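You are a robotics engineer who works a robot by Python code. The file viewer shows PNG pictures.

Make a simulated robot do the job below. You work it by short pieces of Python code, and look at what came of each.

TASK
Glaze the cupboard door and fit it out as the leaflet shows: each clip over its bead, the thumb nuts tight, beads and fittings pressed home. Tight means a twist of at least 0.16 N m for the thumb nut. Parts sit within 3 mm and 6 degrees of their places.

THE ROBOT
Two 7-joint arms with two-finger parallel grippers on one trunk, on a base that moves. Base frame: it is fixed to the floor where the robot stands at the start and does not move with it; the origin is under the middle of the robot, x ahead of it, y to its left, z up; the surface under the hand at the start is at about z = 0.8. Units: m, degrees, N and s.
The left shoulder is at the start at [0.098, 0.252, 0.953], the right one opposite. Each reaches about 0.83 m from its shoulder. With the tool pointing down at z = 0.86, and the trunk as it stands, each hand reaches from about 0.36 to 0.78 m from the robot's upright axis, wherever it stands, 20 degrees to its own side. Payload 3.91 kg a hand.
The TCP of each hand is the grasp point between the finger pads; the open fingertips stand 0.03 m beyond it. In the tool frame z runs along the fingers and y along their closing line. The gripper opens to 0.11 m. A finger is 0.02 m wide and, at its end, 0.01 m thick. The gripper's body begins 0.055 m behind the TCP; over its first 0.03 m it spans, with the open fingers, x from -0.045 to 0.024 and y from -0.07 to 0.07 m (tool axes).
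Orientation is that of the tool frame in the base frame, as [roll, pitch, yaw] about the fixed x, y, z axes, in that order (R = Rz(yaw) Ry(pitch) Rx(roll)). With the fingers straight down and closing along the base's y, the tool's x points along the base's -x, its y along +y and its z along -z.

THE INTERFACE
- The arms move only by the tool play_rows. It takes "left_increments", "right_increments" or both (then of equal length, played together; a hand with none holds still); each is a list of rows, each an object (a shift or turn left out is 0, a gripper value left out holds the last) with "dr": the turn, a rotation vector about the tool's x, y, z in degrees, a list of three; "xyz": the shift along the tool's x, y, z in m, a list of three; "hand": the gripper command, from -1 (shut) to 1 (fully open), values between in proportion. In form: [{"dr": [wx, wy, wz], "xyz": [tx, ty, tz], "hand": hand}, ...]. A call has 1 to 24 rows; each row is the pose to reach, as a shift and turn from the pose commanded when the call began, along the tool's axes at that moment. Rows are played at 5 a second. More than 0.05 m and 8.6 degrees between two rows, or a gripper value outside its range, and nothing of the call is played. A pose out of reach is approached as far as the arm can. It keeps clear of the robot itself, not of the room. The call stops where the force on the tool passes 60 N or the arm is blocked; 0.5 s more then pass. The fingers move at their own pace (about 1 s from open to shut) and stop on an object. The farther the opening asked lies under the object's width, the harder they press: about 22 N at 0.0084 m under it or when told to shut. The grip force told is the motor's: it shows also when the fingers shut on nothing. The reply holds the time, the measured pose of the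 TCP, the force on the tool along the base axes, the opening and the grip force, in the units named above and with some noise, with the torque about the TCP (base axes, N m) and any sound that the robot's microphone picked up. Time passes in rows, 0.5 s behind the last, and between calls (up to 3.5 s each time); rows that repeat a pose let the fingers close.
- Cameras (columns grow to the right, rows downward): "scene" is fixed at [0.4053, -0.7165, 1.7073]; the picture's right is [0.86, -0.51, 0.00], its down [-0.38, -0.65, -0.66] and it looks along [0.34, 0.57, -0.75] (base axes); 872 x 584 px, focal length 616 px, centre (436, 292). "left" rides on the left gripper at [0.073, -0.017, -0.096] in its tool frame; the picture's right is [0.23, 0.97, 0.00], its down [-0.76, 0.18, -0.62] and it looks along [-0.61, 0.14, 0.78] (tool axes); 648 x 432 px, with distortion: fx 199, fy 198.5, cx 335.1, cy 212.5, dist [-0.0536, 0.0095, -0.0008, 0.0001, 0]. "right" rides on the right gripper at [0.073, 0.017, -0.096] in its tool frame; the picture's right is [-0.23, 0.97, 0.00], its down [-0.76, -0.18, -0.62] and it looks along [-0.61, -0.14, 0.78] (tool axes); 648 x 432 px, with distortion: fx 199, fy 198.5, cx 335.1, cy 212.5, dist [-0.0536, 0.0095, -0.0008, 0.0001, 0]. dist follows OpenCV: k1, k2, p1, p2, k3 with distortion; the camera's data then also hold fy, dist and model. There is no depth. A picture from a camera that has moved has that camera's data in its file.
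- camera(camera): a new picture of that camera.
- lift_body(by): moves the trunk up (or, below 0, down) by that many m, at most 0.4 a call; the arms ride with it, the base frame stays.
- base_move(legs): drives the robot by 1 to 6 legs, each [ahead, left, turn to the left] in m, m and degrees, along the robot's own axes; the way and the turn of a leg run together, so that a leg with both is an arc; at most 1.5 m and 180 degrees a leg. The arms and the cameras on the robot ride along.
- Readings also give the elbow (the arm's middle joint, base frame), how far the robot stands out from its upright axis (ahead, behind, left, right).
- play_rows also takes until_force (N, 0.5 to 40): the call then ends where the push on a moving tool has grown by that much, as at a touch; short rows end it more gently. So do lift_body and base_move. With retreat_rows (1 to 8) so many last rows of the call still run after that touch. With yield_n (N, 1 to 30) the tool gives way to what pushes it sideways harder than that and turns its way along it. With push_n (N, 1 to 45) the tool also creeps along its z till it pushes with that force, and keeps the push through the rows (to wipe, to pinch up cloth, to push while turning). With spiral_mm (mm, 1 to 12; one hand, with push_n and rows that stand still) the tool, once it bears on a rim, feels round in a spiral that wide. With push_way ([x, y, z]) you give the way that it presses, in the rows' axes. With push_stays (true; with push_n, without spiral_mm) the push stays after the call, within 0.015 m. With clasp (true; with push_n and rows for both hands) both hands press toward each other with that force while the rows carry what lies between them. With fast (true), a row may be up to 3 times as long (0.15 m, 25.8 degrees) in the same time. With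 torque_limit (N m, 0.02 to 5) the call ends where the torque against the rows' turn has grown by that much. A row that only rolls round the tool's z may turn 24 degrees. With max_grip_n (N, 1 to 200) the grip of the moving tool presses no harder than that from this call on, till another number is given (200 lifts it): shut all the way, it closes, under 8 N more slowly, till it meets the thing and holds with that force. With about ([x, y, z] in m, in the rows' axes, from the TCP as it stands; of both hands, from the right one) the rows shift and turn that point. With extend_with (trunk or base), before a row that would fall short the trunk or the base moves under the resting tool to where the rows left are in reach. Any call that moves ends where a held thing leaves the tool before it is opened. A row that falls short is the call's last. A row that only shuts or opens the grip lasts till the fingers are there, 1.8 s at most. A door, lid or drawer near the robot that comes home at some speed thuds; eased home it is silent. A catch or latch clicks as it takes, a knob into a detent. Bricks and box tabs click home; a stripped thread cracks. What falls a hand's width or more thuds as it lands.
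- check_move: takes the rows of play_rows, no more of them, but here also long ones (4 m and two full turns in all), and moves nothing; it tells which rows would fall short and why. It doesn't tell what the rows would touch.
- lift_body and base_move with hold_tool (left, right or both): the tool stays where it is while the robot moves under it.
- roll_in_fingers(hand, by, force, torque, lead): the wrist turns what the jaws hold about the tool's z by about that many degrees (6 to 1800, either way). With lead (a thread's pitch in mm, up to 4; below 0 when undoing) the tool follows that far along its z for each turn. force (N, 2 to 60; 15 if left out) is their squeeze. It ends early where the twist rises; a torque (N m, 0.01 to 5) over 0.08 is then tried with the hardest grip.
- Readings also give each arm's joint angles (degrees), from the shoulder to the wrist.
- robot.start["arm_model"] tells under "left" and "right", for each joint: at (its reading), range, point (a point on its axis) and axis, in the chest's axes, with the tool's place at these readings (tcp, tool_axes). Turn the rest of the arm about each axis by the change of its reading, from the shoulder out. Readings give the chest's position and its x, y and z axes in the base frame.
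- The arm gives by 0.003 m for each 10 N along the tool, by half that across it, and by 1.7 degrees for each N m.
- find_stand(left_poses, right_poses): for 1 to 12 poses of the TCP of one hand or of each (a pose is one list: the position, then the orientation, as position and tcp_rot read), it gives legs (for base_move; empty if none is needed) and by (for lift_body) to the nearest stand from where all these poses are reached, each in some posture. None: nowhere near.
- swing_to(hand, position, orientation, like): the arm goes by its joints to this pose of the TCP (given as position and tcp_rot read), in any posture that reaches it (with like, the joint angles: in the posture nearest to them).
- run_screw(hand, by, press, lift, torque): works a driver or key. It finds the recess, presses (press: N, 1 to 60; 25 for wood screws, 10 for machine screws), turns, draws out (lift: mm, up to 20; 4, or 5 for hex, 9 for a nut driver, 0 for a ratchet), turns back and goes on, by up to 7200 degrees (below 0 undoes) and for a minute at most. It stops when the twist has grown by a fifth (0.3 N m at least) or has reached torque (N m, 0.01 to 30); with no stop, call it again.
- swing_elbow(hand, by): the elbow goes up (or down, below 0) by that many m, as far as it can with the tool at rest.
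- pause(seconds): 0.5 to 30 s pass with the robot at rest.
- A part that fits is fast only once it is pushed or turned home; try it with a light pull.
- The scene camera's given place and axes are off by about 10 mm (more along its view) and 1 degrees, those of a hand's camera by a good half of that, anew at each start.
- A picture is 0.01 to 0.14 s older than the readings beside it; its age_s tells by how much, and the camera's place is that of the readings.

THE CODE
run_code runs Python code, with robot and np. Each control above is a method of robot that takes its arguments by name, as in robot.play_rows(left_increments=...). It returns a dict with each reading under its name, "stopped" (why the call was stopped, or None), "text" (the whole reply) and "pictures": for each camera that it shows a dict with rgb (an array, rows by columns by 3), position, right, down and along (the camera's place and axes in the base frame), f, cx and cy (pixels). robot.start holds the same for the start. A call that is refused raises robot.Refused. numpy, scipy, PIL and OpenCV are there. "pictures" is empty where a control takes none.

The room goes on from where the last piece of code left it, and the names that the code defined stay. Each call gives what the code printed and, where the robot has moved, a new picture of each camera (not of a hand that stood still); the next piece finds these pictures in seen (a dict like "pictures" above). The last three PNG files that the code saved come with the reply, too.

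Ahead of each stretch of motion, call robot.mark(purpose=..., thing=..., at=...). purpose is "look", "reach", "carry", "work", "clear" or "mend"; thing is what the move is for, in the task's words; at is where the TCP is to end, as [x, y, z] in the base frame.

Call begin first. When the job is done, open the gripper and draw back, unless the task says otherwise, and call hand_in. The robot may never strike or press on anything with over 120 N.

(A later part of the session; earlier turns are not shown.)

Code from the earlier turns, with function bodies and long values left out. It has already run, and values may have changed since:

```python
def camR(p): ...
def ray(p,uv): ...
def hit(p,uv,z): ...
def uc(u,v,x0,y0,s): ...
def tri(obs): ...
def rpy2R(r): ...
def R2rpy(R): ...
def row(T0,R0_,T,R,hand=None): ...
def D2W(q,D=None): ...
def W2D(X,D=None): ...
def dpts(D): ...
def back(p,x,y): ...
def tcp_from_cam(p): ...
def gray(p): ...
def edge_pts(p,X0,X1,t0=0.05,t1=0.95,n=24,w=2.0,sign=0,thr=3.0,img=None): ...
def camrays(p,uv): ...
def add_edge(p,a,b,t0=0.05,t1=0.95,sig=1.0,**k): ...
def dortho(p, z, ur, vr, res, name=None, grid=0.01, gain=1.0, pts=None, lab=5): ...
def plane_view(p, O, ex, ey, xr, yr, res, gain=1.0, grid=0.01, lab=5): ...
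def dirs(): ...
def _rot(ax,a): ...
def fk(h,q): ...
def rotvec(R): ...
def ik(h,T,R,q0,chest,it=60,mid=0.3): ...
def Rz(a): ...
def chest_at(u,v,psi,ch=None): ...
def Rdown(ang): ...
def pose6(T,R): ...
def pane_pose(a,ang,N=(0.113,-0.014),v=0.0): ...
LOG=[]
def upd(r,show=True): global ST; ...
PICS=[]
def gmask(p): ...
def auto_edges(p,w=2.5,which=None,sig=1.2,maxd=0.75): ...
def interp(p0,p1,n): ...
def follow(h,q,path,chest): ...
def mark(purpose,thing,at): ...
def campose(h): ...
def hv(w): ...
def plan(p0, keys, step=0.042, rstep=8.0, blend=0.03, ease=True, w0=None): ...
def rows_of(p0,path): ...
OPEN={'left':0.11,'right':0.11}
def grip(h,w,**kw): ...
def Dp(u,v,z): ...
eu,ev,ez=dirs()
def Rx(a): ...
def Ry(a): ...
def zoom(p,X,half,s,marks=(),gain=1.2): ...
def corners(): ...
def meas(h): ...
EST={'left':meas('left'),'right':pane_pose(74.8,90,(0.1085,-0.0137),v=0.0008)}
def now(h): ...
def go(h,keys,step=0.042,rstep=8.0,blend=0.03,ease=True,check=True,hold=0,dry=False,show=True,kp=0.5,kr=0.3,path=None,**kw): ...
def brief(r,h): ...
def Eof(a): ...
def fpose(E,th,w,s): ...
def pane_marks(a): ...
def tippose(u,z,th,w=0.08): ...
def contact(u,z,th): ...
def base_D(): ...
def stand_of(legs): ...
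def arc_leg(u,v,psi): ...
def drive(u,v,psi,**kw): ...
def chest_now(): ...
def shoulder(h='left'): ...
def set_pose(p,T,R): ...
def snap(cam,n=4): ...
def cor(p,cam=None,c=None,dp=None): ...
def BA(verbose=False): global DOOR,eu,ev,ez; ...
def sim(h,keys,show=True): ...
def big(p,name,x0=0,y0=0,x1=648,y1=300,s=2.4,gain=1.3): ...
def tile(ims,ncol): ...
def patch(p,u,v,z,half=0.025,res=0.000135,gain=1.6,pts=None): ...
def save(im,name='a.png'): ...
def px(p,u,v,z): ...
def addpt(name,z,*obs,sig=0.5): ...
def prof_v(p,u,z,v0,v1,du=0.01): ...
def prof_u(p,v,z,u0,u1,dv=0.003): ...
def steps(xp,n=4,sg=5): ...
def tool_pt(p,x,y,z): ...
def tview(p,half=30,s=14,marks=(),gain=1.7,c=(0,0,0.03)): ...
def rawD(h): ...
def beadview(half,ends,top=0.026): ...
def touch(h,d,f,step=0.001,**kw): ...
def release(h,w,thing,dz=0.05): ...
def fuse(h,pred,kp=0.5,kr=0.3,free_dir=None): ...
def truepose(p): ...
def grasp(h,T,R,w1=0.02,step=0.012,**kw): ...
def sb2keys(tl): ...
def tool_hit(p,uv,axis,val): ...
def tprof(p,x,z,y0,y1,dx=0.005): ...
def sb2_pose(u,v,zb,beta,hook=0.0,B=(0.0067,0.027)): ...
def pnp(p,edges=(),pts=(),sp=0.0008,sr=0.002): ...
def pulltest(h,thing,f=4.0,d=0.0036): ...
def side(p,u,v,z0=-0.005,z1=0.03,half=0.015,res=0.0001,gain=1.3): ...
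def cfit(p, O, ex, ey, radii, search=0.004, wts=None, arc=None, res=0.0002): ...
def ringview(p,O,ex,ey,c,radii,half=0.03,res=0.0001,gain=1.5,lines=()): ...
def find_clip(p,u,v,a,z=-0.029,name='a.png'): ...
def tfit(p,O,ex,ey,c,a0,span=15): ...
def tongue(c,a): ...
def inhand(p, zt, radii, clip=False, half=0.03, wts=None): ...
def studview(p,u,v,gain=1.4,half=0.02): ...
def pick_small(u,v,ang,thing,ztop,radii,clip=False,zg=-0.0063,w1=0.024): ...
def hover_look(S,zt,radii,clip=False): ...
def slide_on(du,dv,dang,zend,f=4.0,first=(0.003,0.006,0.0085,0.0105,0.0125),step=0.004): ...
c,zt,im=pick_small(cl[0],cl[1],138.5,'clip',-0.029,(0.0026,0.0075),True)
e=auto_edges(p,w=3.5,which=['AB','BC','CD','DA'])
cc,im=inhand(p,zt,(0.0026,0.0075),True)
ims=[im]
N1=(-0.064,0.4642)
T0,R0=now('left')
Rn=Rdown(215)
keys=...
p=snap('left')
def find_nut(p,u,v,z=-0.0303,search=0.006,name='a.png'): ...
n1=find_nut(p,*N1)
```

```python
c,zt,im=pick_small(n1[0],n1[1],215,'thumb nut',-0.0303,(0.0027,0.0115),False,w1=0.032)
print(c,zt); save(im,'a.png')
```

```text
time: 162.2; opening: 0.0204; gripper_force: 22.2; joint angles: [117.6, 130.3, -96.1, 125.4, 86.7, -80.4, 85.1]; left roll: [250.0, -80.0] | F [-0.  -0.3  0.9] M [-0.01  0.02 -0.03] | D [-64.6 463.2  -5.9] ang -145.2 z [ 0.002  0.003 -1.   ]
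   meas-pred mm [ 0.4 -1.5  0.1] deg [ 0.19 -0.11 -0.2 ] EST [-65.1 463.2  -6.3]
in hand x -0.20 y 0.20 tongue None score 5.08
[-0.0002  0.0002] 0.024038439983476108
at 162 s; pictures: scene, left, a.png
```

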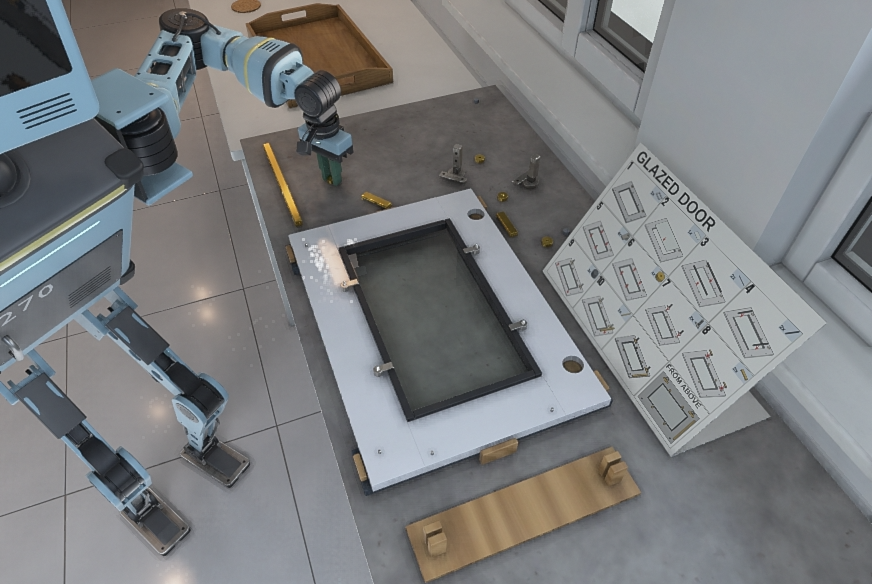

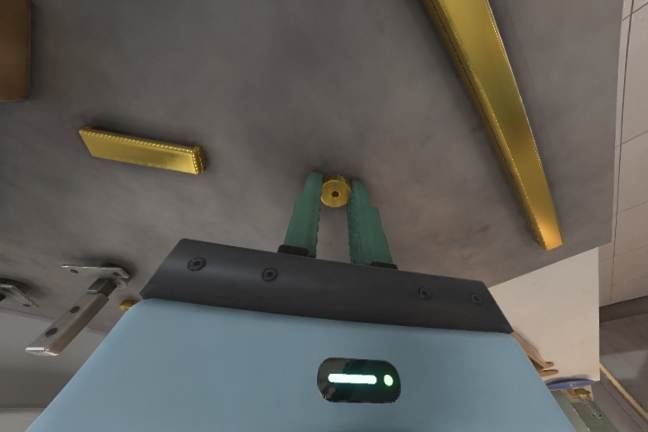

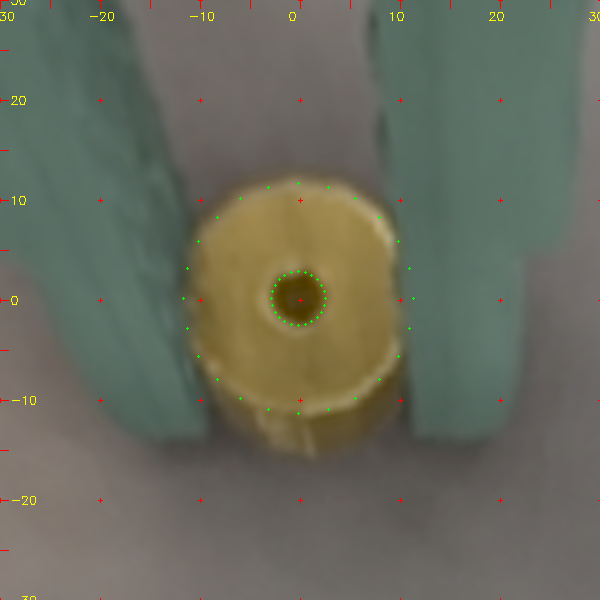

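```python
S=(-0.131,0.1005); Rp=Rdown(215); Tp=Dp(*S,0.052)-Rp@np.array([c[0],c[1],0])
mark('carry','thumb nut',Tp)
T0,R0=now('left')
keys=[(T0+ez*0.08,R0),(Tp+ez*0.035,Rp),(Tp+ez*0.018,Rp)]
r=go('left',keys,blend=0.025)
def nut_look(S,zt,pn=True):
    p=snap('left'); c,im=inhand(p,zt,(0.0027,0.0115))
    Tt,Rt=p['tcp']
    if pn:
        try:
            e=auto_edges(p,w=3.5,which=['AB','BC','CD','DA']); Tt,Rt=pnp(p,e)
        except Exception as ex_: print('pnp failed',ex_)
    H=W2D(Tt+Rt@np.array([c[0],c[1],zt+0.008])); print('hole',(H*1000).round(1))
    T,R=p['tcp']; ex=-R[:,1]; ex=np.array([ex[0],ex[1],0]); ex/=np.linalg.norm(ex); ey=np.cross(ez,ex)
    print('picture right =',np.round([ex@eu,ex@ev],2),'up =',np.round([ey@eu,ey@ev],2))
    ims=[ringview(p,Dp(H[0],H[1],z),ex,ey,np.zeros(2),rr,half=0.02,res=0.02/300,gain=1.4) for z,rr in ((0.009,(0.0025,0.0075)),(0.0,(0.0075,)))]
    save(tile([im]+ims,3)); return p,H,ex,ey
p,H,ex,ey=nut_look(S,zt)
```

```text
time: 165.2; opening: 0.0204; gripper_force: 22.4; joint angles: [114.0, 65.7, -73.2, 119.5, 91.4, -99.8, 143.4]; left roll: [310.0, -20.0] | F [-0.8 -0.3  0.1] M [ 0.01 -0.01 -0.01] | D [-131.2   99.6   68.7] ang -145.2 z [ 0.     0.002 -1.   ]
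   meas-pred mm [-0.1 -0.8 -1.2] deg [ 0.1   0.05 -0.2 ] EST [-131.1   99.8   69.3]
in hand x -1.00 y 1.00 tongue None score 3.57
left AB 17 off -1.32 
left CD 6 off -0.57 
pnp: TCP [-130.3   99.8   68.7] was [-131.1   99.8   69.3] rot [ 0.02  0.02 -0.06] rms 0.15
hole [-130.   101.2   36.7]
picture right = [ 0.57 -0.82] up = [0.82 0.57]
at 165 s; pictures: scene, left, a.png
```

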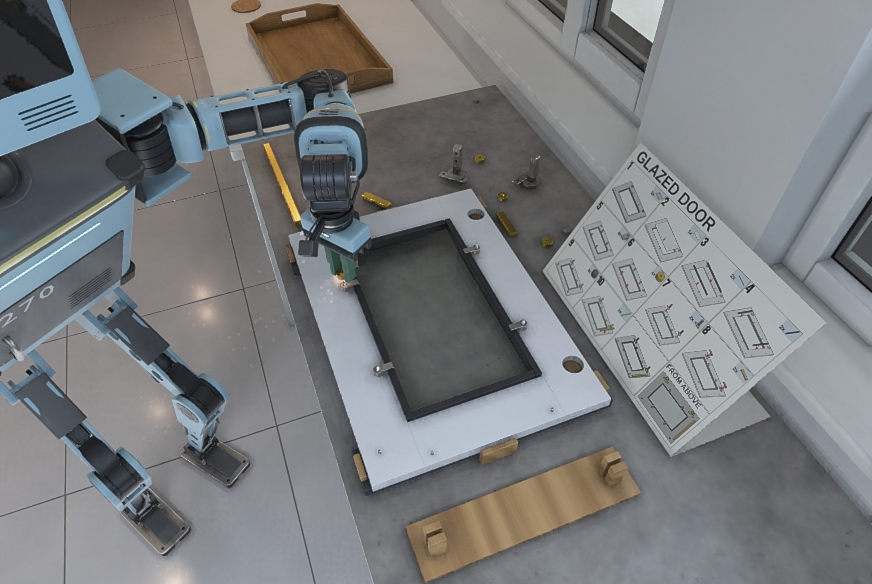

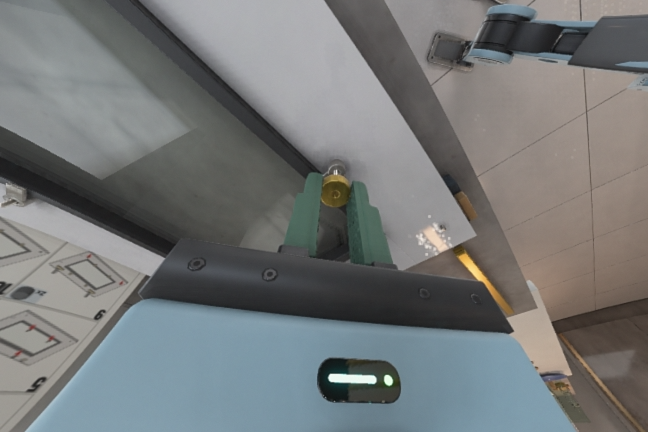

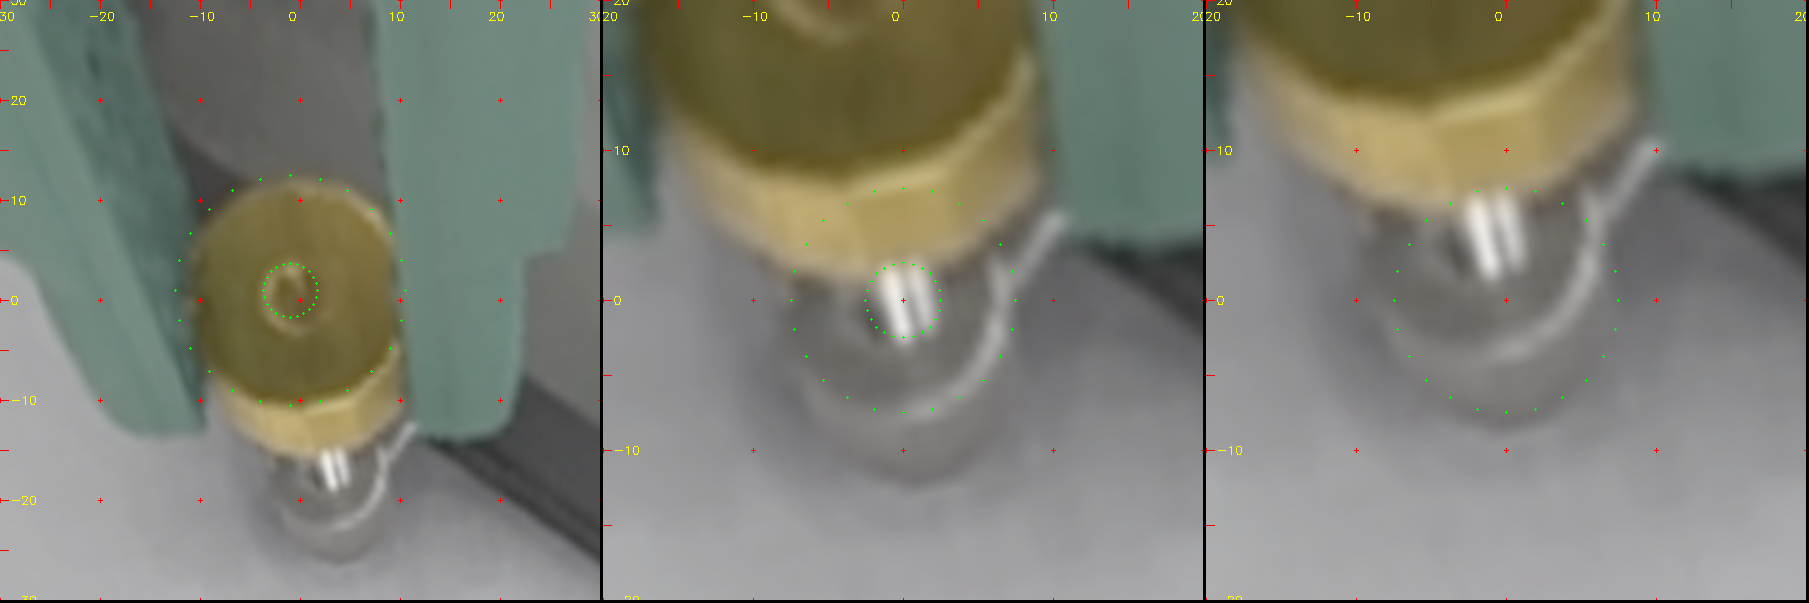

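```python
r=slide_on(-0.0005,0.0008,0.0,0.038,f=3.5,first=(0.004,0.008,0.0115,0.014,0.016),step=0.002)
```

```text
time: 167.3; opening: 0.0204; gripper_force: 21.9; joint angles: [112.0, 66.1, -73.8, 120.0, 89.7, -98.1, 143.1]; left roll: [310.0, -20.0]; stopped in row 8 (left hand): the force on the tool changed by as much as was asked; the commanded pose now lies on the row's line, as far along as the tool got | F [ 0.3  1.3 -0.7] M [ 0.04 -0.02 -0.04] | D [-130.8  101.3   54.1] ang -145.2 z [ 0.002  0.003 -1.   ]
   meas-pred mm [1.1 0.2 0.1] deg [ 0.12 -0.11 -0.11] EST [-131.6  100.6   53.6]
(array([-130.2,  100.3,   53.1]), array([-130.8,  101.3,   54.1]))
at 167 s; pictures: scene, left
```

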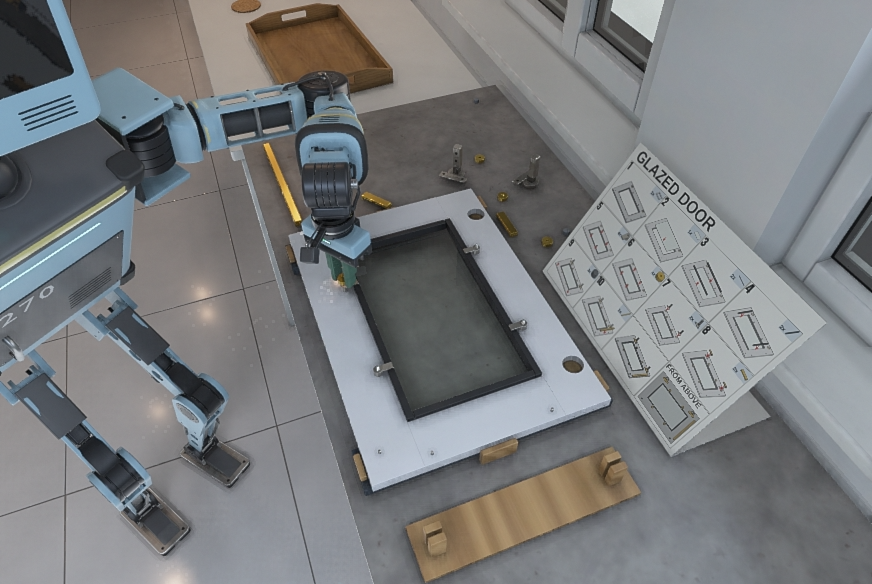

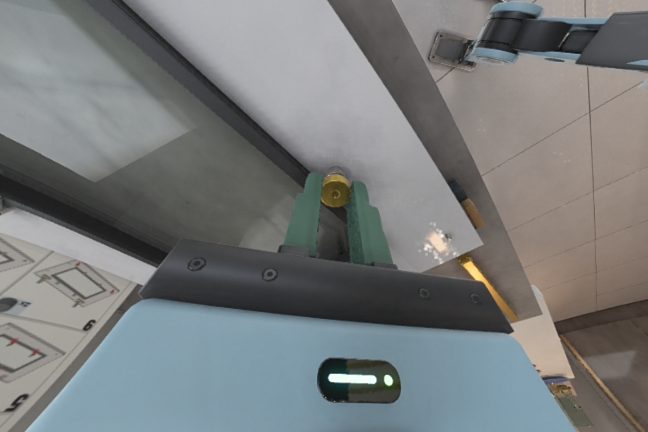

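```python
def nut_look(S,zt,c,pn=True):
    p=snap('left'); T,R=p['tcp']
    im=ringview(p,T+R[:,2]*zt,-R[:,1],-R[:,0],np.array([-c[1],-c[0]]),(0.0027,0.0115),half=0.03)
    Tt,Rt=p['tcp']
    if pn:
        try:
            e=auto_edges(p,w=3.5,which=['AB','BC','CD','DA']); Tt,Rt=pnp(p,e)
        except Exception as ex_: print('pnp failed',ex_)
    H=W2D(Tt+Rt@np.array([c[0],c[1],zt+0.008])); print('hole',(H*1000).round(1))
    T,R=p['tcp']; ex=-R[:,1]; ex=np.array([ex[0],ex[1],0]); ex/=np.linalg.norm(ex); ey=np.cross(ez,ex)
    print('picture right =',np.round([ex@eu,ex@ev],2),'up =',np.round([ey@eu,ey@ev],2))
    ims=[ringview(p,Dp(H[0],H[1],z),ex,ey,np.zeros(2),rr,half=0.02,res=0.02/300,gain=1.4) for z,rr in ((0.009,(0.0025,0.0075)),(0.0,(0.0075,)))]
    save(tile([im]+ims,3)); return p,H,ex,ey
p,H,ex,ey=nut_look(S,zt,c)
```

```text
left AB 16 off -2.05 
left CD 6 off -0.43 
pnp: TCP [-130.4  100.6   53. ] was [-131.6  100.6   53.6] rot [ 0.01  0.   -0.08] rms 0.17
hole [-130.3  100.9   20.9]
picture right = [ 0.57 -0.82] up = [0.82 0.57]
at 167 s; pictures: a.png
```

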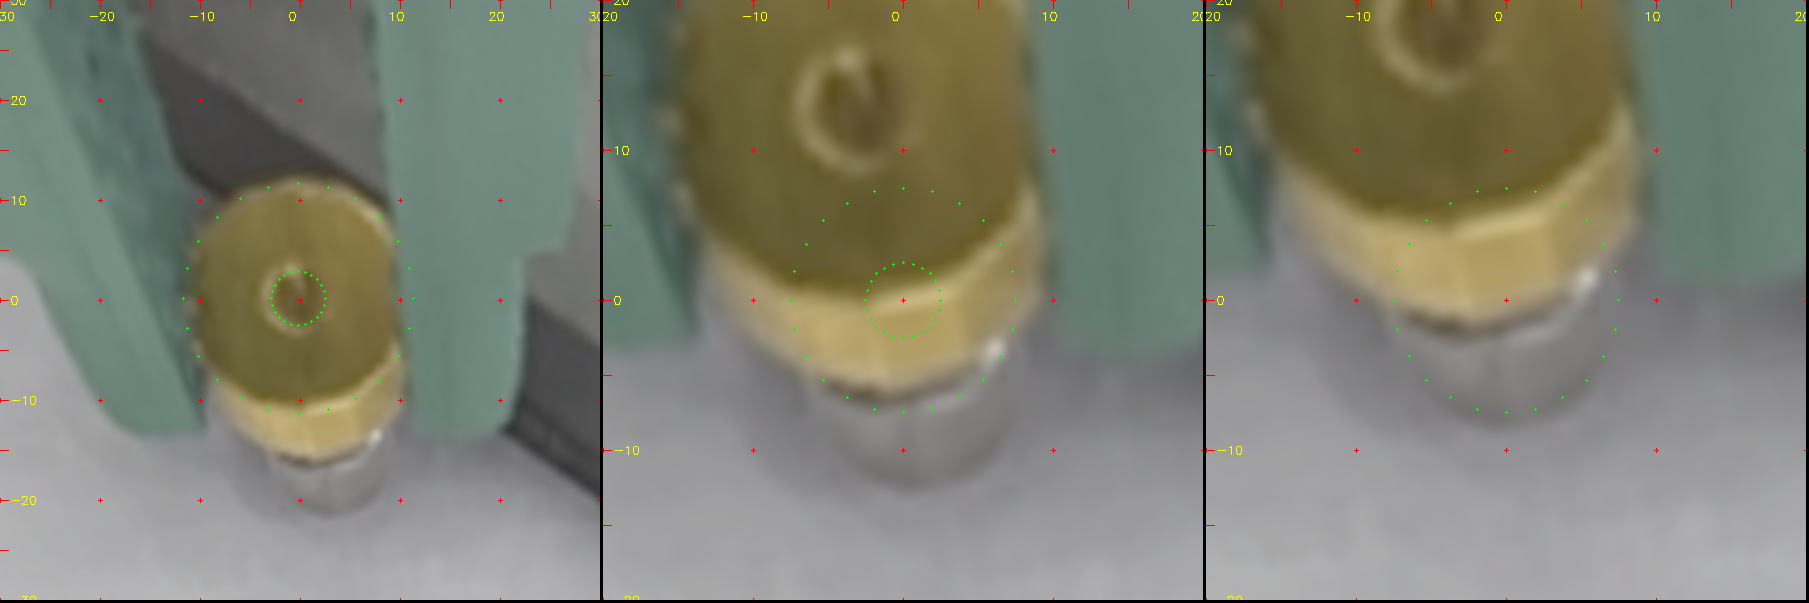

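```python
def turn(h,deg,per=24.0,ramp=True,**kw):
    T,R=now(h); s=np.sign(deg); a=[]; x=0
    if ramp: x=min(12,abs(deg)); a.append(x)
    n=int(np.ceil((abs(deg)-x)/per-1e-6)); a+= [x+(abs(deg)-x)*k/n for k in range(1,n+1)]
    rows=[{'dr':[0,0,float(s*k)]} for k in a]
    ck=robot.check_move(**{h+'_increments':rows})
    if 'every row' not in ck['text']: print(ck['text']); raise RuntimeError('reach')
    r=upd(robot.play_rows(**{h+'_increments':rows},**kw),False); EST[h]=meas(h); brief(r,h); print(rawD(h)); return r
mark('work','thumb nut',Dp(*S,0.041))
r=turn('left',290,push_n=4.0,torque_limit=0.12)
```

```text
time: 171.2; opening: 0.0204; gripper_force: 22.4; joint angles: [103.5, 65.2, -64.7, 120.2, 87.3, -100.9, -147.1]; left roll: [20.0, -320.0] | F [-1.4  3.4  2.3] M [ 0.16 -0.01 -0.01] | D [-134.1  100.9   47.5] ang -75.2 z [-0.001  0.003 -1.   ]
(array([-131.8,  100.5,   47.5]), array([-134.1,  100.9,   47.5]))
at 171 s; pictures: scene, left
```

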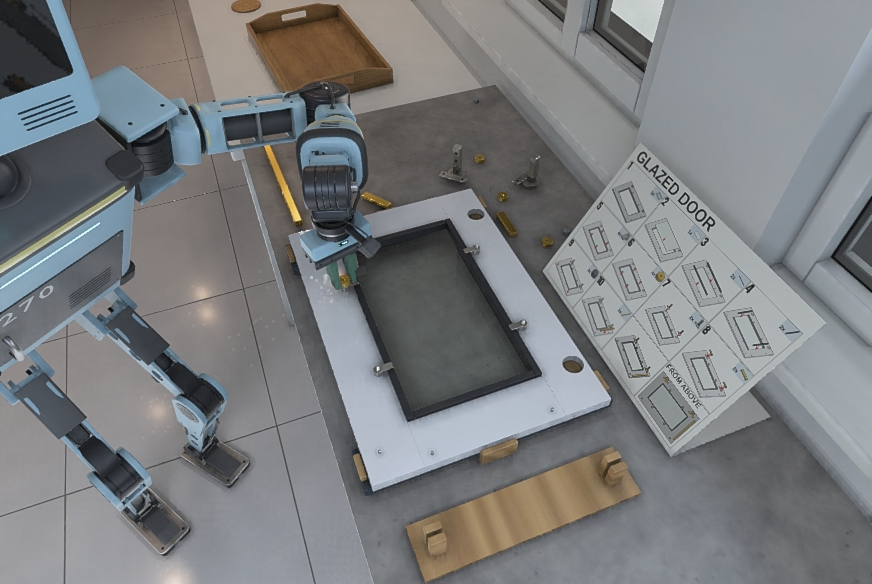

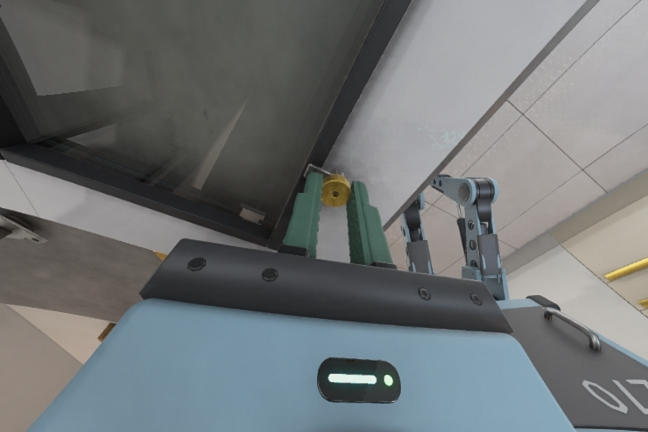

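```python
p=snap('left'); cc,im=inhand(p,zt,(0.0027,0.0115))
try:
    e=auto_edges(p,w=3.5,which=['AB','BC','CD','DA']); pnp(p,e)
except Exception as ex_: print('pnp failed',ex_)
ps=snap('scene')
save(tile([im,patch(p,*S,0.009,half=0.03,res=0.0001),zoom(ps,Dp(*S,0.012),30,10)],3))
r=upd(robot.pause(seconds=0.5),False) if False else None
```

```text
in hand x 0.00 y 0.30 tongue None score 3.81
left AB 11 off -2.37 
left BC 10 off -0.5 
pnp: TCP [-131.7  100.7   46.7] was [-132.9  100.7   47.5] rot [-0.02 -0.08  0.  ] rms 0.11
at 171 s; pictures: a.png
```

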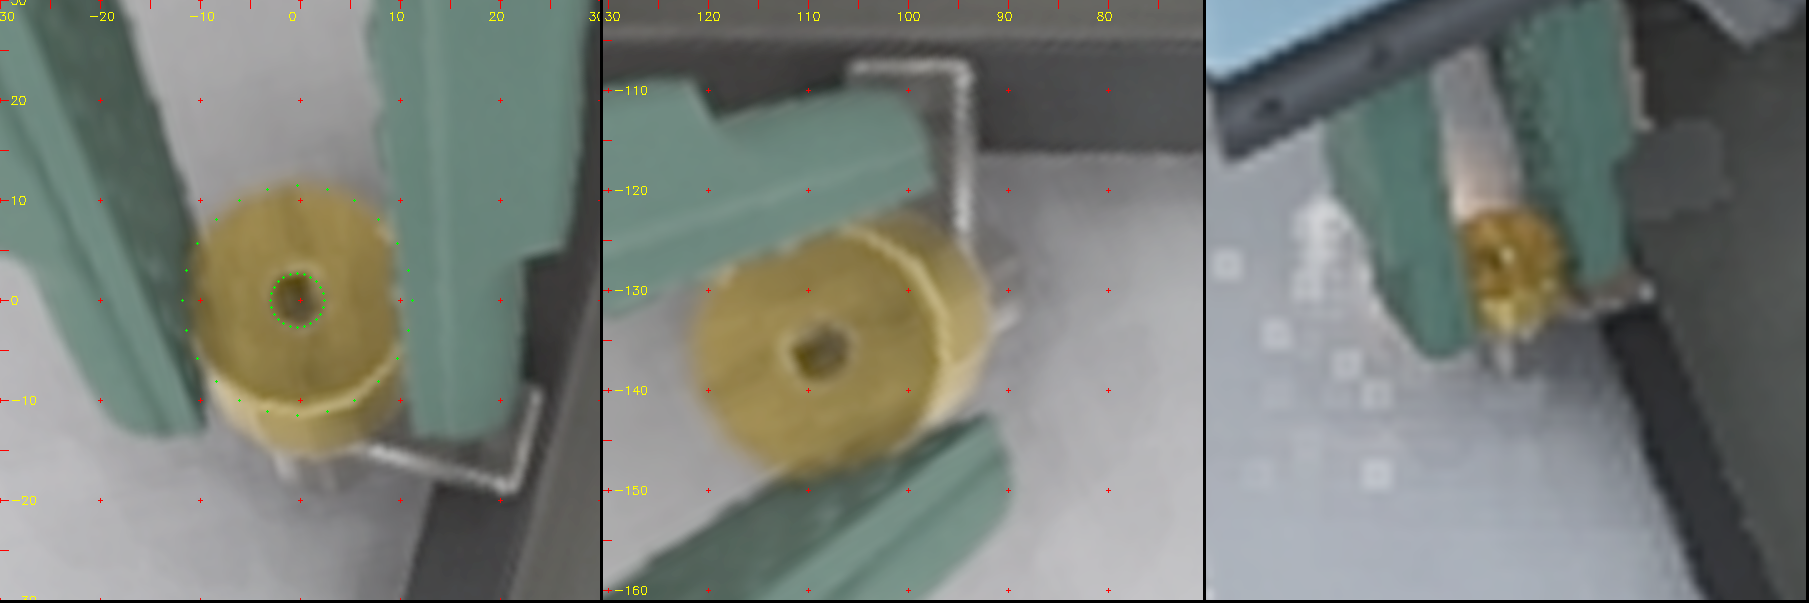

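```python
def rewind(h,deg,w=0.030,shift=(0,0,0),close=True):
    T,R=now(h); n=int(np.ceil(deg/24.0)); d=R.T@(eu*shift[0]+ev*shift[1]+ez*shift[2])
    rows=[{'hand':hv(w)}]+[{'dr':[0,0,float(-deg*k/n)],'xyz':[float(x) for x in d*k/n],'hand':hv(w)} for k in range(1,n+1)]
    if close: rows.append(dict(rows[-1],hand=-1.0))
    ck=robot.check_move(**{h+'_increments':rows})
    if 'every row' not in ck['text']: print(ck['text']); raise RuntimeError('reach')
    r=upd(robot.play_rows(**{h+'_increments':rows}),False); OPEN[h]=0.0 if close else w; EST[h]=meas(h); brief(r,h); print(rawD(h)); return r
r=rewind('left',300)
p=snap('left'); cc,im=inhand(p,zt,(0.0027,0.0115))
try:
    e=auto_edges(p,w=3.5,which=['AB','BC','CD','DA']); pnp(p,e)
except Exception as ex_: print('pnp failed',ex_)
save(im)
```

```text
time: 175.5; opening: 0.0218; gripper_force: 22.1; joint angles: [98.8, 64.0, -59.3, 120.2, 85.8, -103.1, 153.1]; left roll: [320.0, -20.0] | F [-3.1 -0.8 -0.3] M [-0.04  0.02  0.04] | D [-131.4   99.9   47.8] ang -135.1 z [-0.001  0.001 -1.   ]
(array([-132.9,  100.6,   45.7]), array([-131.4,   99.9,   47.8]))
in hand x -2.80 y 0.40 tongue None score 4.15
left AB 16 off -1.31 
left CD 6 off -0.55 
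pnp: TCP [-131.3  100.2   46.1] was [-132.2  100.2   46.8] rot [0.   0.01 0.01] rms 0.17
at 176 s; pictures: scene, left, a.png
```

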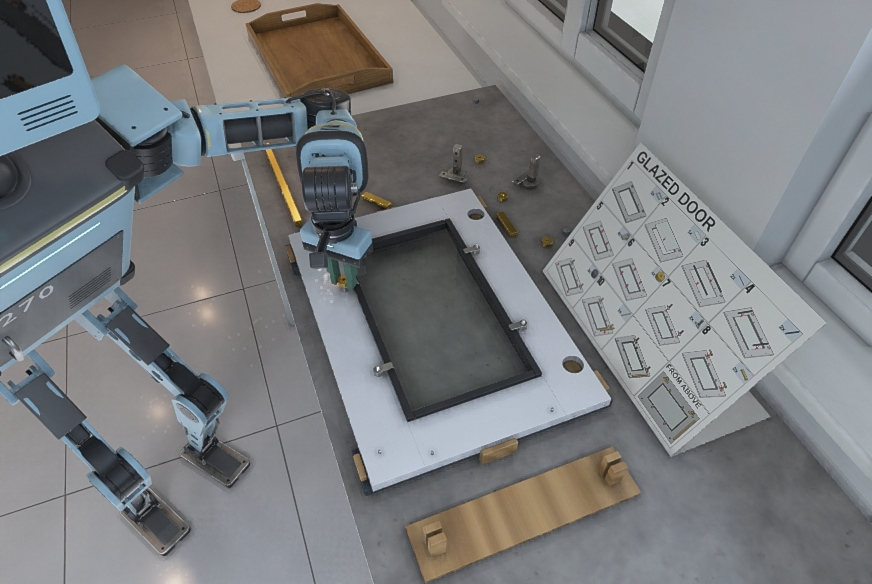

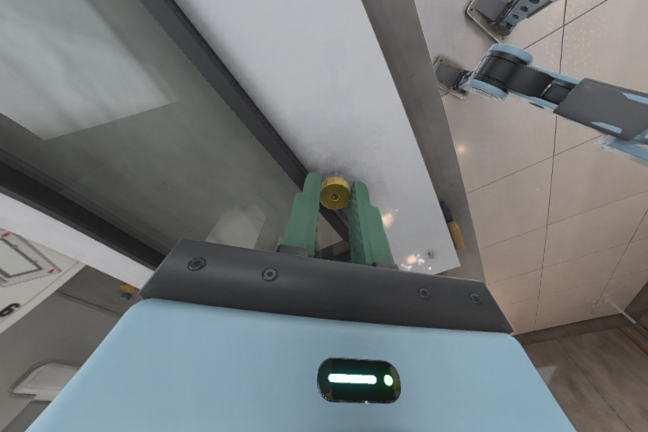

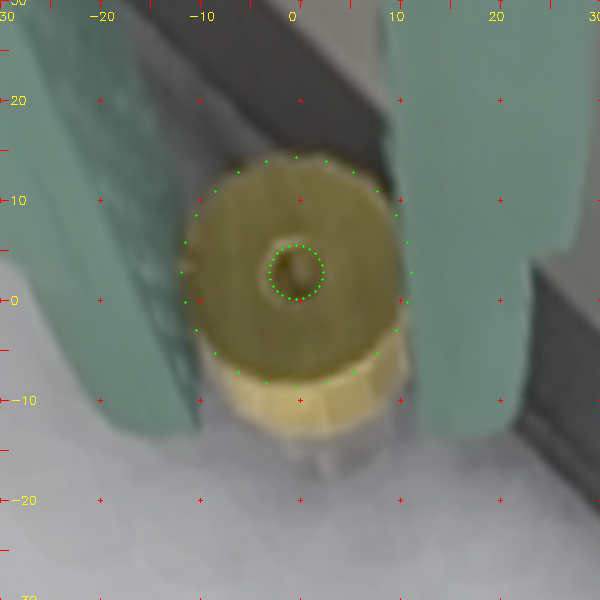

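```python
T,R=p['tcp']; Hd=W2D(T); ex=-R[:,1]; ex=np.array([ex[0],ex[1],0]); ex/=np.linalg.norm(ex); ey=np.cross(ez,ex)
print(Hd*1000,[ex@eu,ex@ev],[ey@eu,ey@ev])
ims=[ringview(p,Dp(Hd[0],Hd[1],z),ex,ey,np.zeros(2),rr,half=0.02,res=0.02/300,gain=1.4) for z,rr in ((0.0227,(0.0027,0.0115)),(0.0147,(0.0115,)),(0.0,(0.0075,)))]
ps2=snap('scene')
ims+=[zoom(ps,Dp(*S,0.012),30,10),zoom(ps2,Dp(*S,0.012),30,10)]
save(tile(ims,3))
print(LOG[-1])
```

```text
[-132.16565978  100.20801498   46.77326824] [np.float64(0.7061093170581277), np.float64(-0.708102840245472)] [np.float64(0.708102840245472), np.float64(0.7061093170581276)]
time: 175.5
left_position: [0.6564, 0.0221, 0.8847]
left_tcp_rot: [179.9, 0.0, -145.2]
left_contact_force: [-3.2, -0.2, -0.3]
left_wrist_torque: [-0.04, 0.03, 0.04]
left_opening: 0.0218
left_gripper_force: 22.1
left_joint angles: [98.8, 64.0, -59.3, 120.2, 85.8, -103.1, 153.1]
left_elbow: [0.771, 0.3011, 1.0039]
right_position: [0.0386, -0.1692, 1.0569]
right_tcp_rot: [-180.0, -0.2, 59.3]
right_contact_force: [0.4, -0.9, -0.3]
right_wrist_torque: [0.04, 0.01, -0.02]
right_opening: 0.0803
right_gripper_force: 0.1
right_joint angles: [152.8, 71.1, -86.3, 126.3, -61.5, 109.4, -64.0]
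right_elbow: [-0.245, -0.1179, 1.1314]
left joints allow a turn about the tool's z of: [320.0, -20.0]
trunk travel left (down, up): [-0.322, 0.192]
robot x, y, heading: [0.1792, 0.2912, -65.4]
stands out: [0.502, 0.312, 0.615, 0.625]
chest position: [0.2065, 0.2356, 1.0708]
chest axes: [[0.3542, -0.7666, -0.5356], [0.9079, 0.4193, 0.0003], [0.2243, -0.4863, 0.8445]]
at 176 s; pictures: a.png
```

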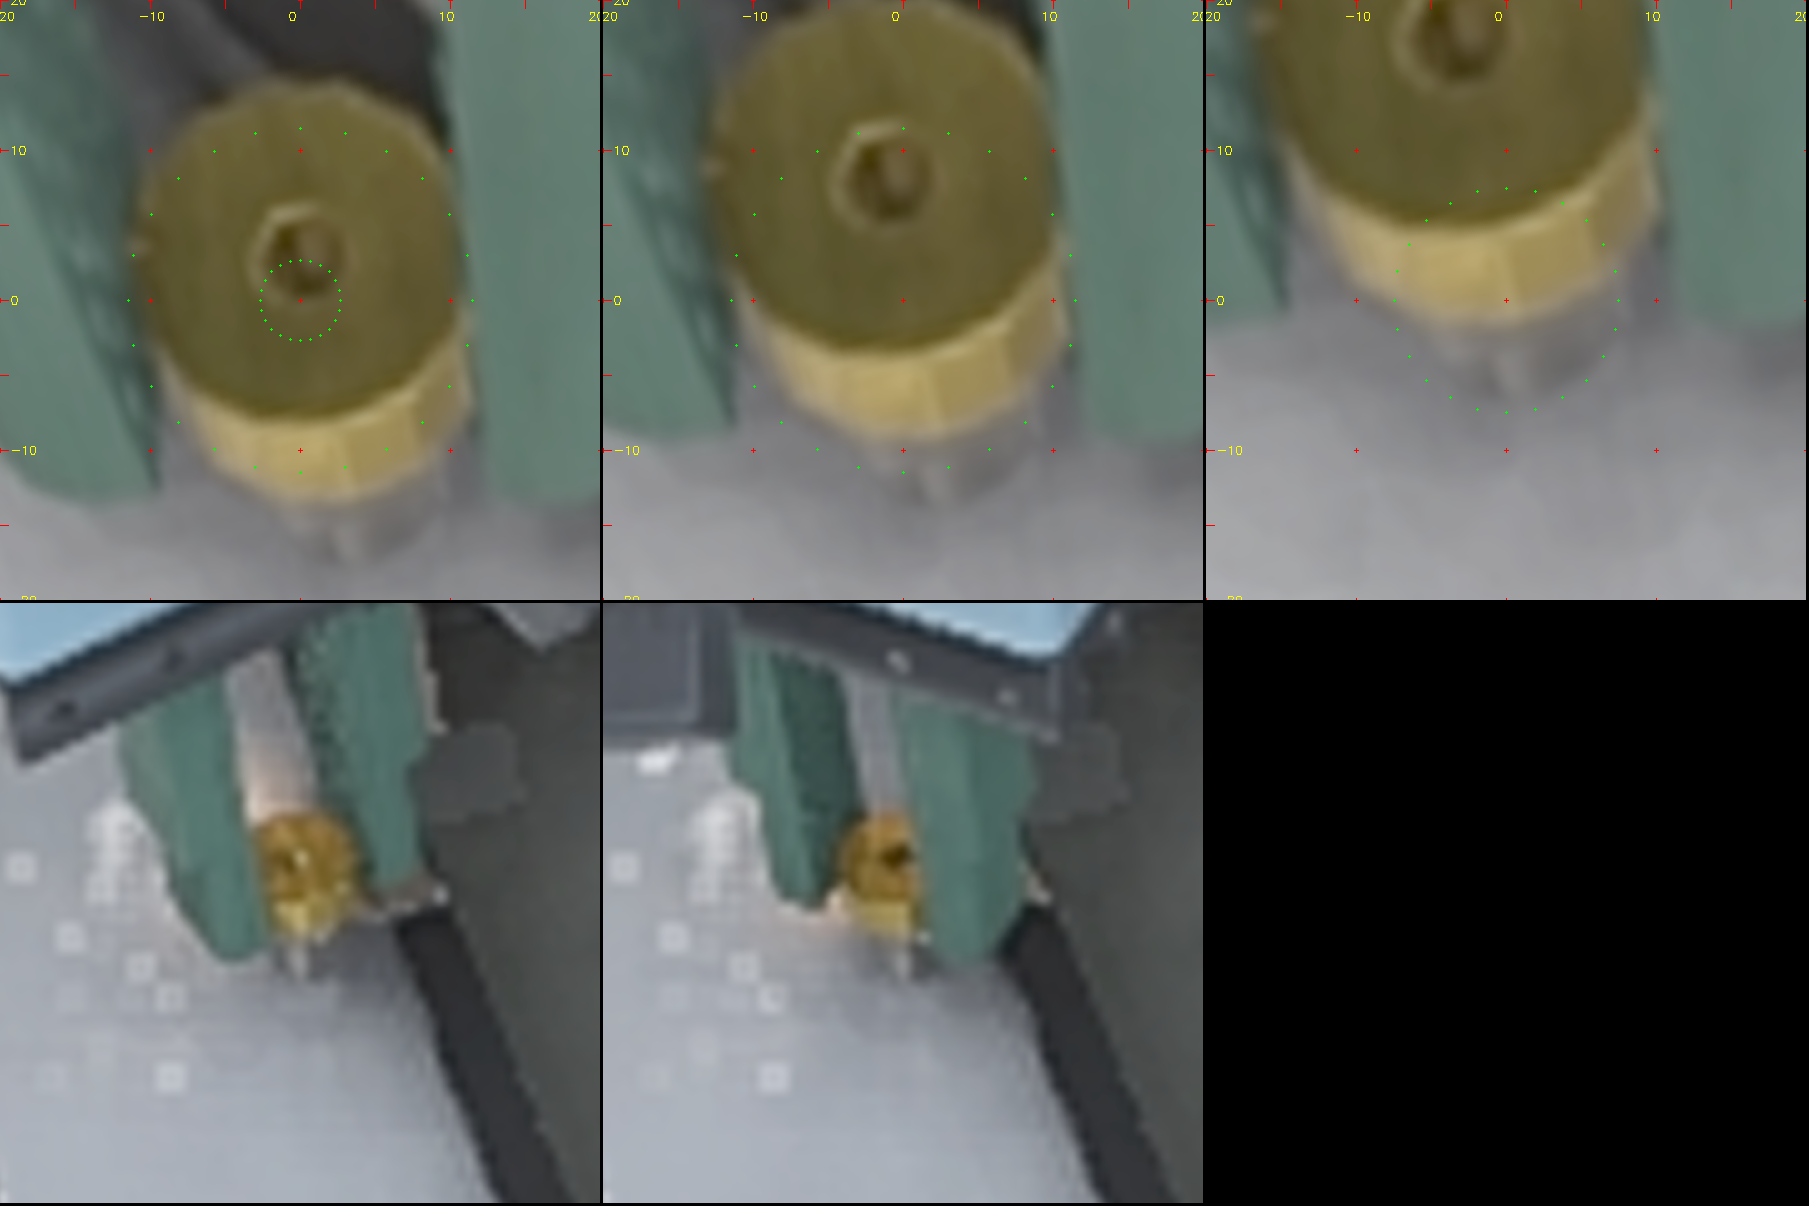

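```python
r=turn('left',300,push_n=3.0,torque_limit=0.12,about=[-0.0018,0.0,0.0])
p=snap('left'); cc,im=inhand(p,zt,(0.0027,0.0115))
try:
    e=auto_edges(p,w=3.5,which=['AB','BC','CD','DA']); pnp(p,e)
except Exception as ex_: print('pnp failed',ex_)
ps3=snap('scene')
save(tile([im,patch(p,*S,0.009,half=0.03,res=0.0001),zoom(ps3,Dp(*S,0.012),30,10)],3))
```

```text
time: 179.6; opening: 0.0218; gripper_force: 21.8; joint angles: [96.4, 63.3, -56.5, 119.7, 85.3, -104.3, -147.6]; left roll: [20.0, -320.0] | F [-5.4  1.1  2.3] M [0.01 0.03 0.07] | D [-130.8   99.4   46. ] ang -75.1 z [-0.005  0.004 -1.   ]
(array([-132.3,   99.3,   45.8]), array([-130.8,   99.4,   46. ]))
in hand x -2.70 y 0.50 tongue None score 4.11
left AB 11 off -1.79 
left BC 10 off -1.11 
pnp: TCP [-130.8   99.    44.9] was [-131.6   99.3   45.9] rot [-0.05 -0.03 -0.01] rms 0.1
at 180 s; pictures: scene, left, a.png
```

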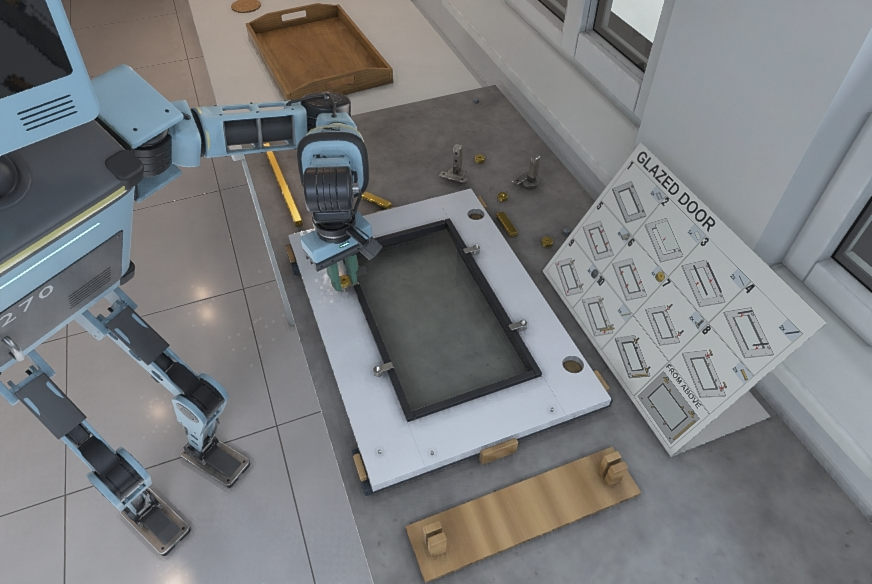

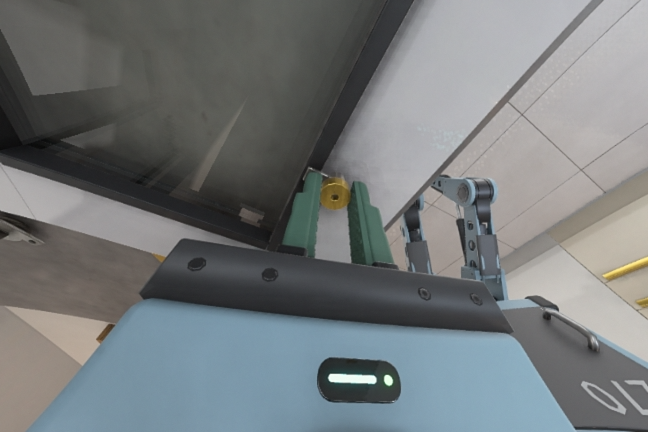

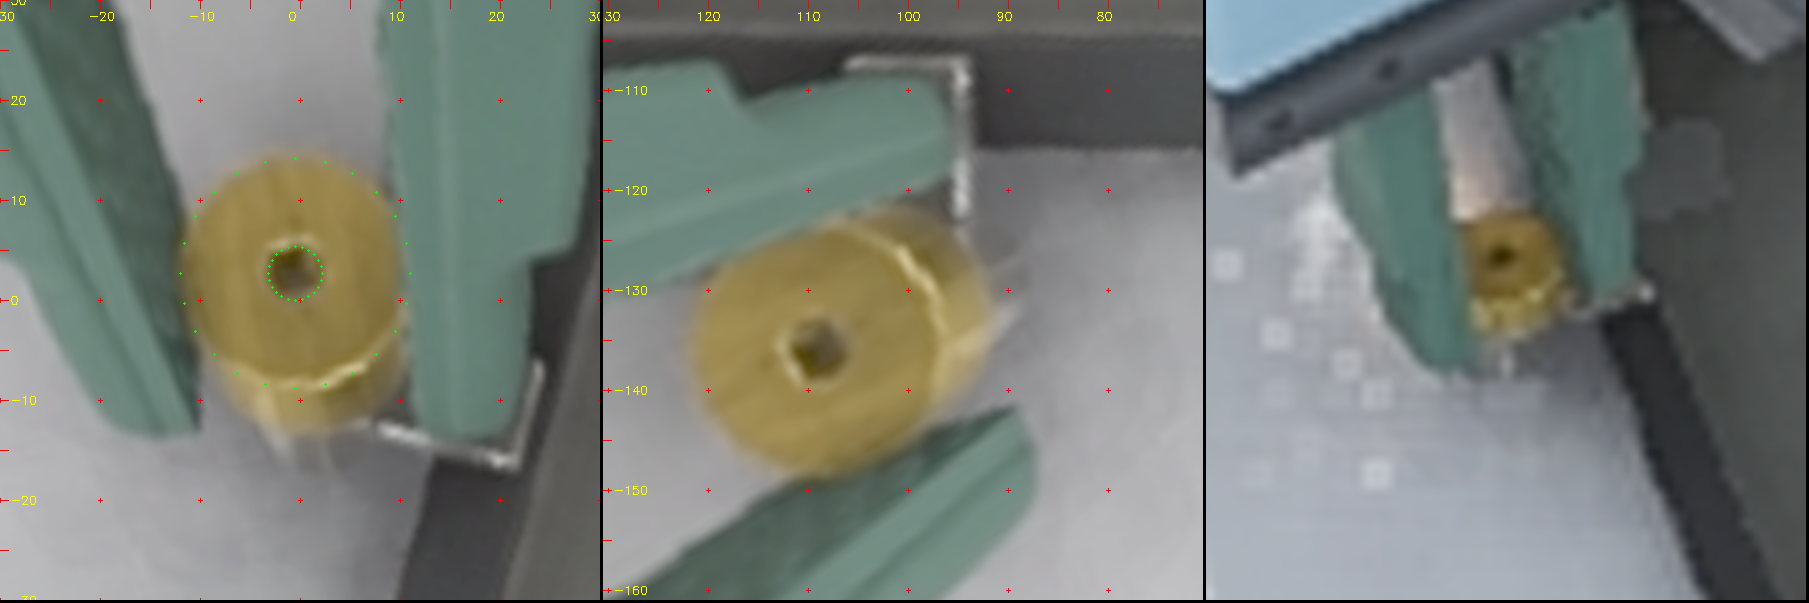

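```python
r=rewind('left',260,shift=(-0.0013,0.0018,0.0022),close=False)
def nut_state(S,name='a.png',zs=(0.022,0.014,0.0)):
    p=snap('left'); Tt,Rt=p['tcp']
    try:
        e=auto_edges(p,w=3.5,which=['AB','BC','CD','DA']); Tt,Rt=pnp(p,e)
    except Exception as ex_: print('pnp failed',ex_)
    Hd=W2D(Tt); ex=-Rt[:,1]; ex=np.array([ex[0],ex[1],0]); ex/=np.linalg.norm(ex); ey=np.cross(ez,ex)
    print('picture right =',np.round([ex@eu,ex@ev],2),'up =',np.round([ey@eu,ey@ev],2))
    ims=[ringview(p,Dp(Hd[0],Hd[1],z),ex,ey,np.zeros(2),rr,half=0.02,res=0.02/300,gain=1.4) for z,rr in zip(zs,((0.0027,0.0115),(0.0115,),(0.0075,)))]
    save(tile(ims,3),name); return p
p=nut_state(S)
```

```text
time: 183.5; opening: 0.0299; gripper_force: 0.0; joint angles: [93.7, 62.9, -52.9, 120.5, 84.2, -105.8, 112.9]; left roll: [280.0, -60.0] | F [-0.   0.6 -0.1] M [ 0.    0.   -0.01] | D [-130.6  101.7   46.2] ang -174.8 z [ 0.004 -0.001 -1.   ]
(array([-130.9,  100.9,   46.4]), array([-130.6,  101.7,   46.2]))
left BC 11 off -0.55 
left CD 6 off -0.68 
pnp: TCP [-130.9  101.2   45.8] was [-130.8  101.3   46.3] rot [ 0.01  0.04 -0.01] rms 0.15
picture right = [ 0.09 -1.  ] up = [1.   0.09]
at 184 s; pictures: scene, left, a.png
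```

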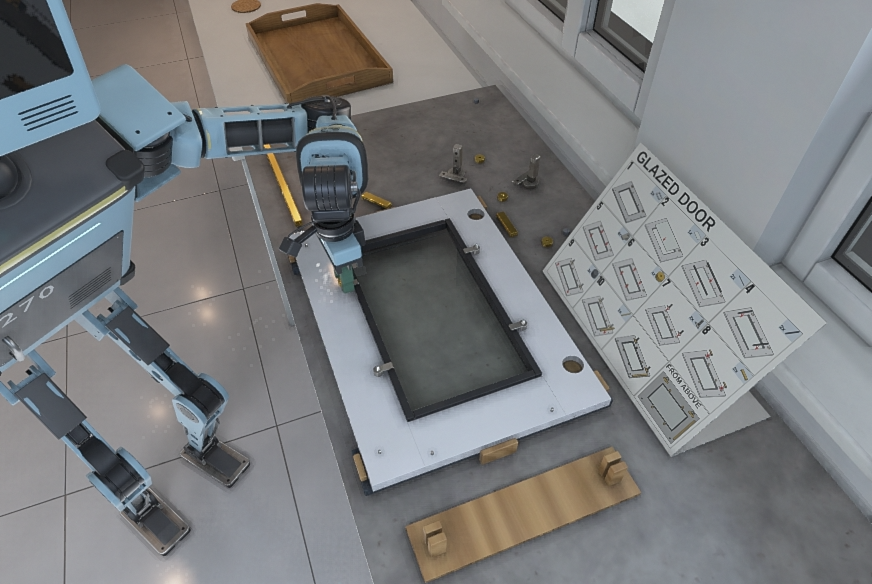

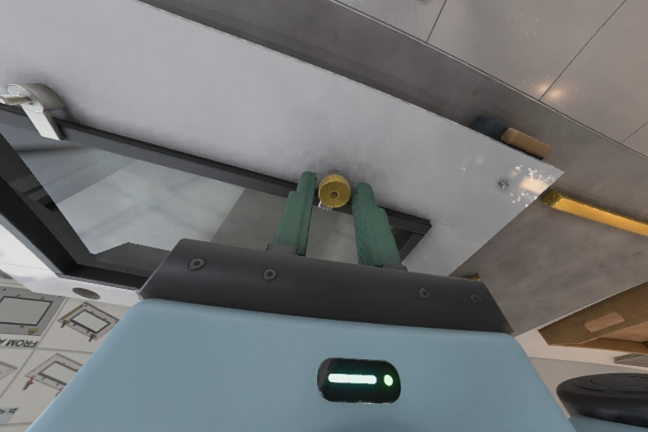

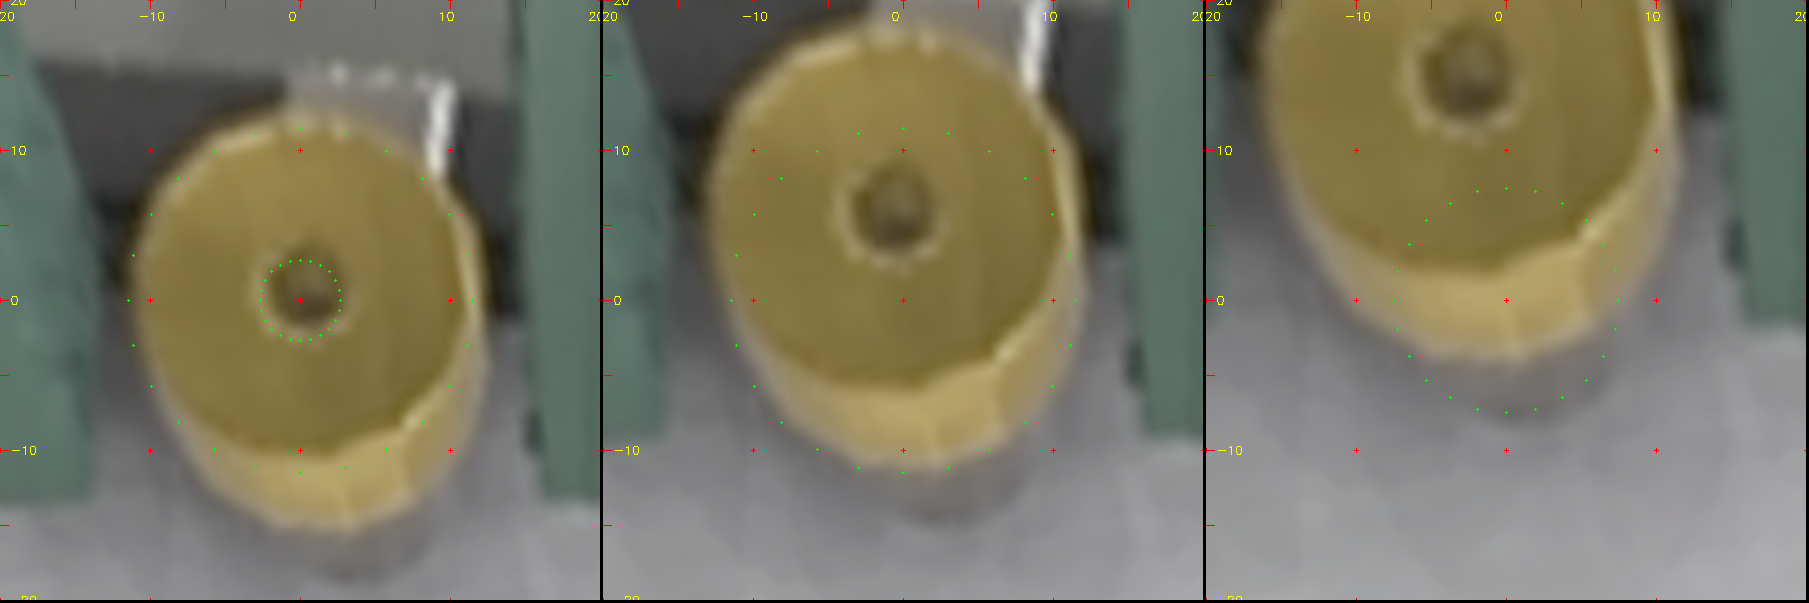

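```python
def roll(h,by,lead=0.8,torque=0.21,force=15):
    r=upd(robot.roll_in_fingers(hand=h,by=by,force=force,torque=torque,lead=lead),False); EST[h]=meas(h); OPEN[h]=r[h+'_opening']; brief(r,h); print(rawD(h)); return r
r=roll('left',1080)
p=nut_state(S,zs=(0.020,0.012,0.0))
```

```text
time: 240.4; mean force: [-0.17, 0.06, 0.15]; opening: 0.0349; gripper_force: 0.1; joint angles: [83.2, 58.0, -39.3, 120.2, 80.3, -112.8, -68.3]; fingers rolled: 1080.0; strokes: 7 | F [0.1 0.  1. ] M [-0.01 -0.    0.03] | D [-131.5  101.3   45.8] ang 5.3 z [-0.006 -0.006 -1.   ]
(array([-130.9,   99.2,   44.3]), array([-131.5,  101.3,   45.8]))
left AB 11 off -0.53 
left BC 10 off -0.62 
left DA 7 off 0.07 
pnp: TCP [-130.7  100.2   44.8] was [-131.2  100.2   45. ] rot [-0.05 -0.04 -0.03] rms 0.14
picture right = [-0.09  1.  ] up = [-1.   -0.09]
at 240 s; pictures: scene, left, a.png
```

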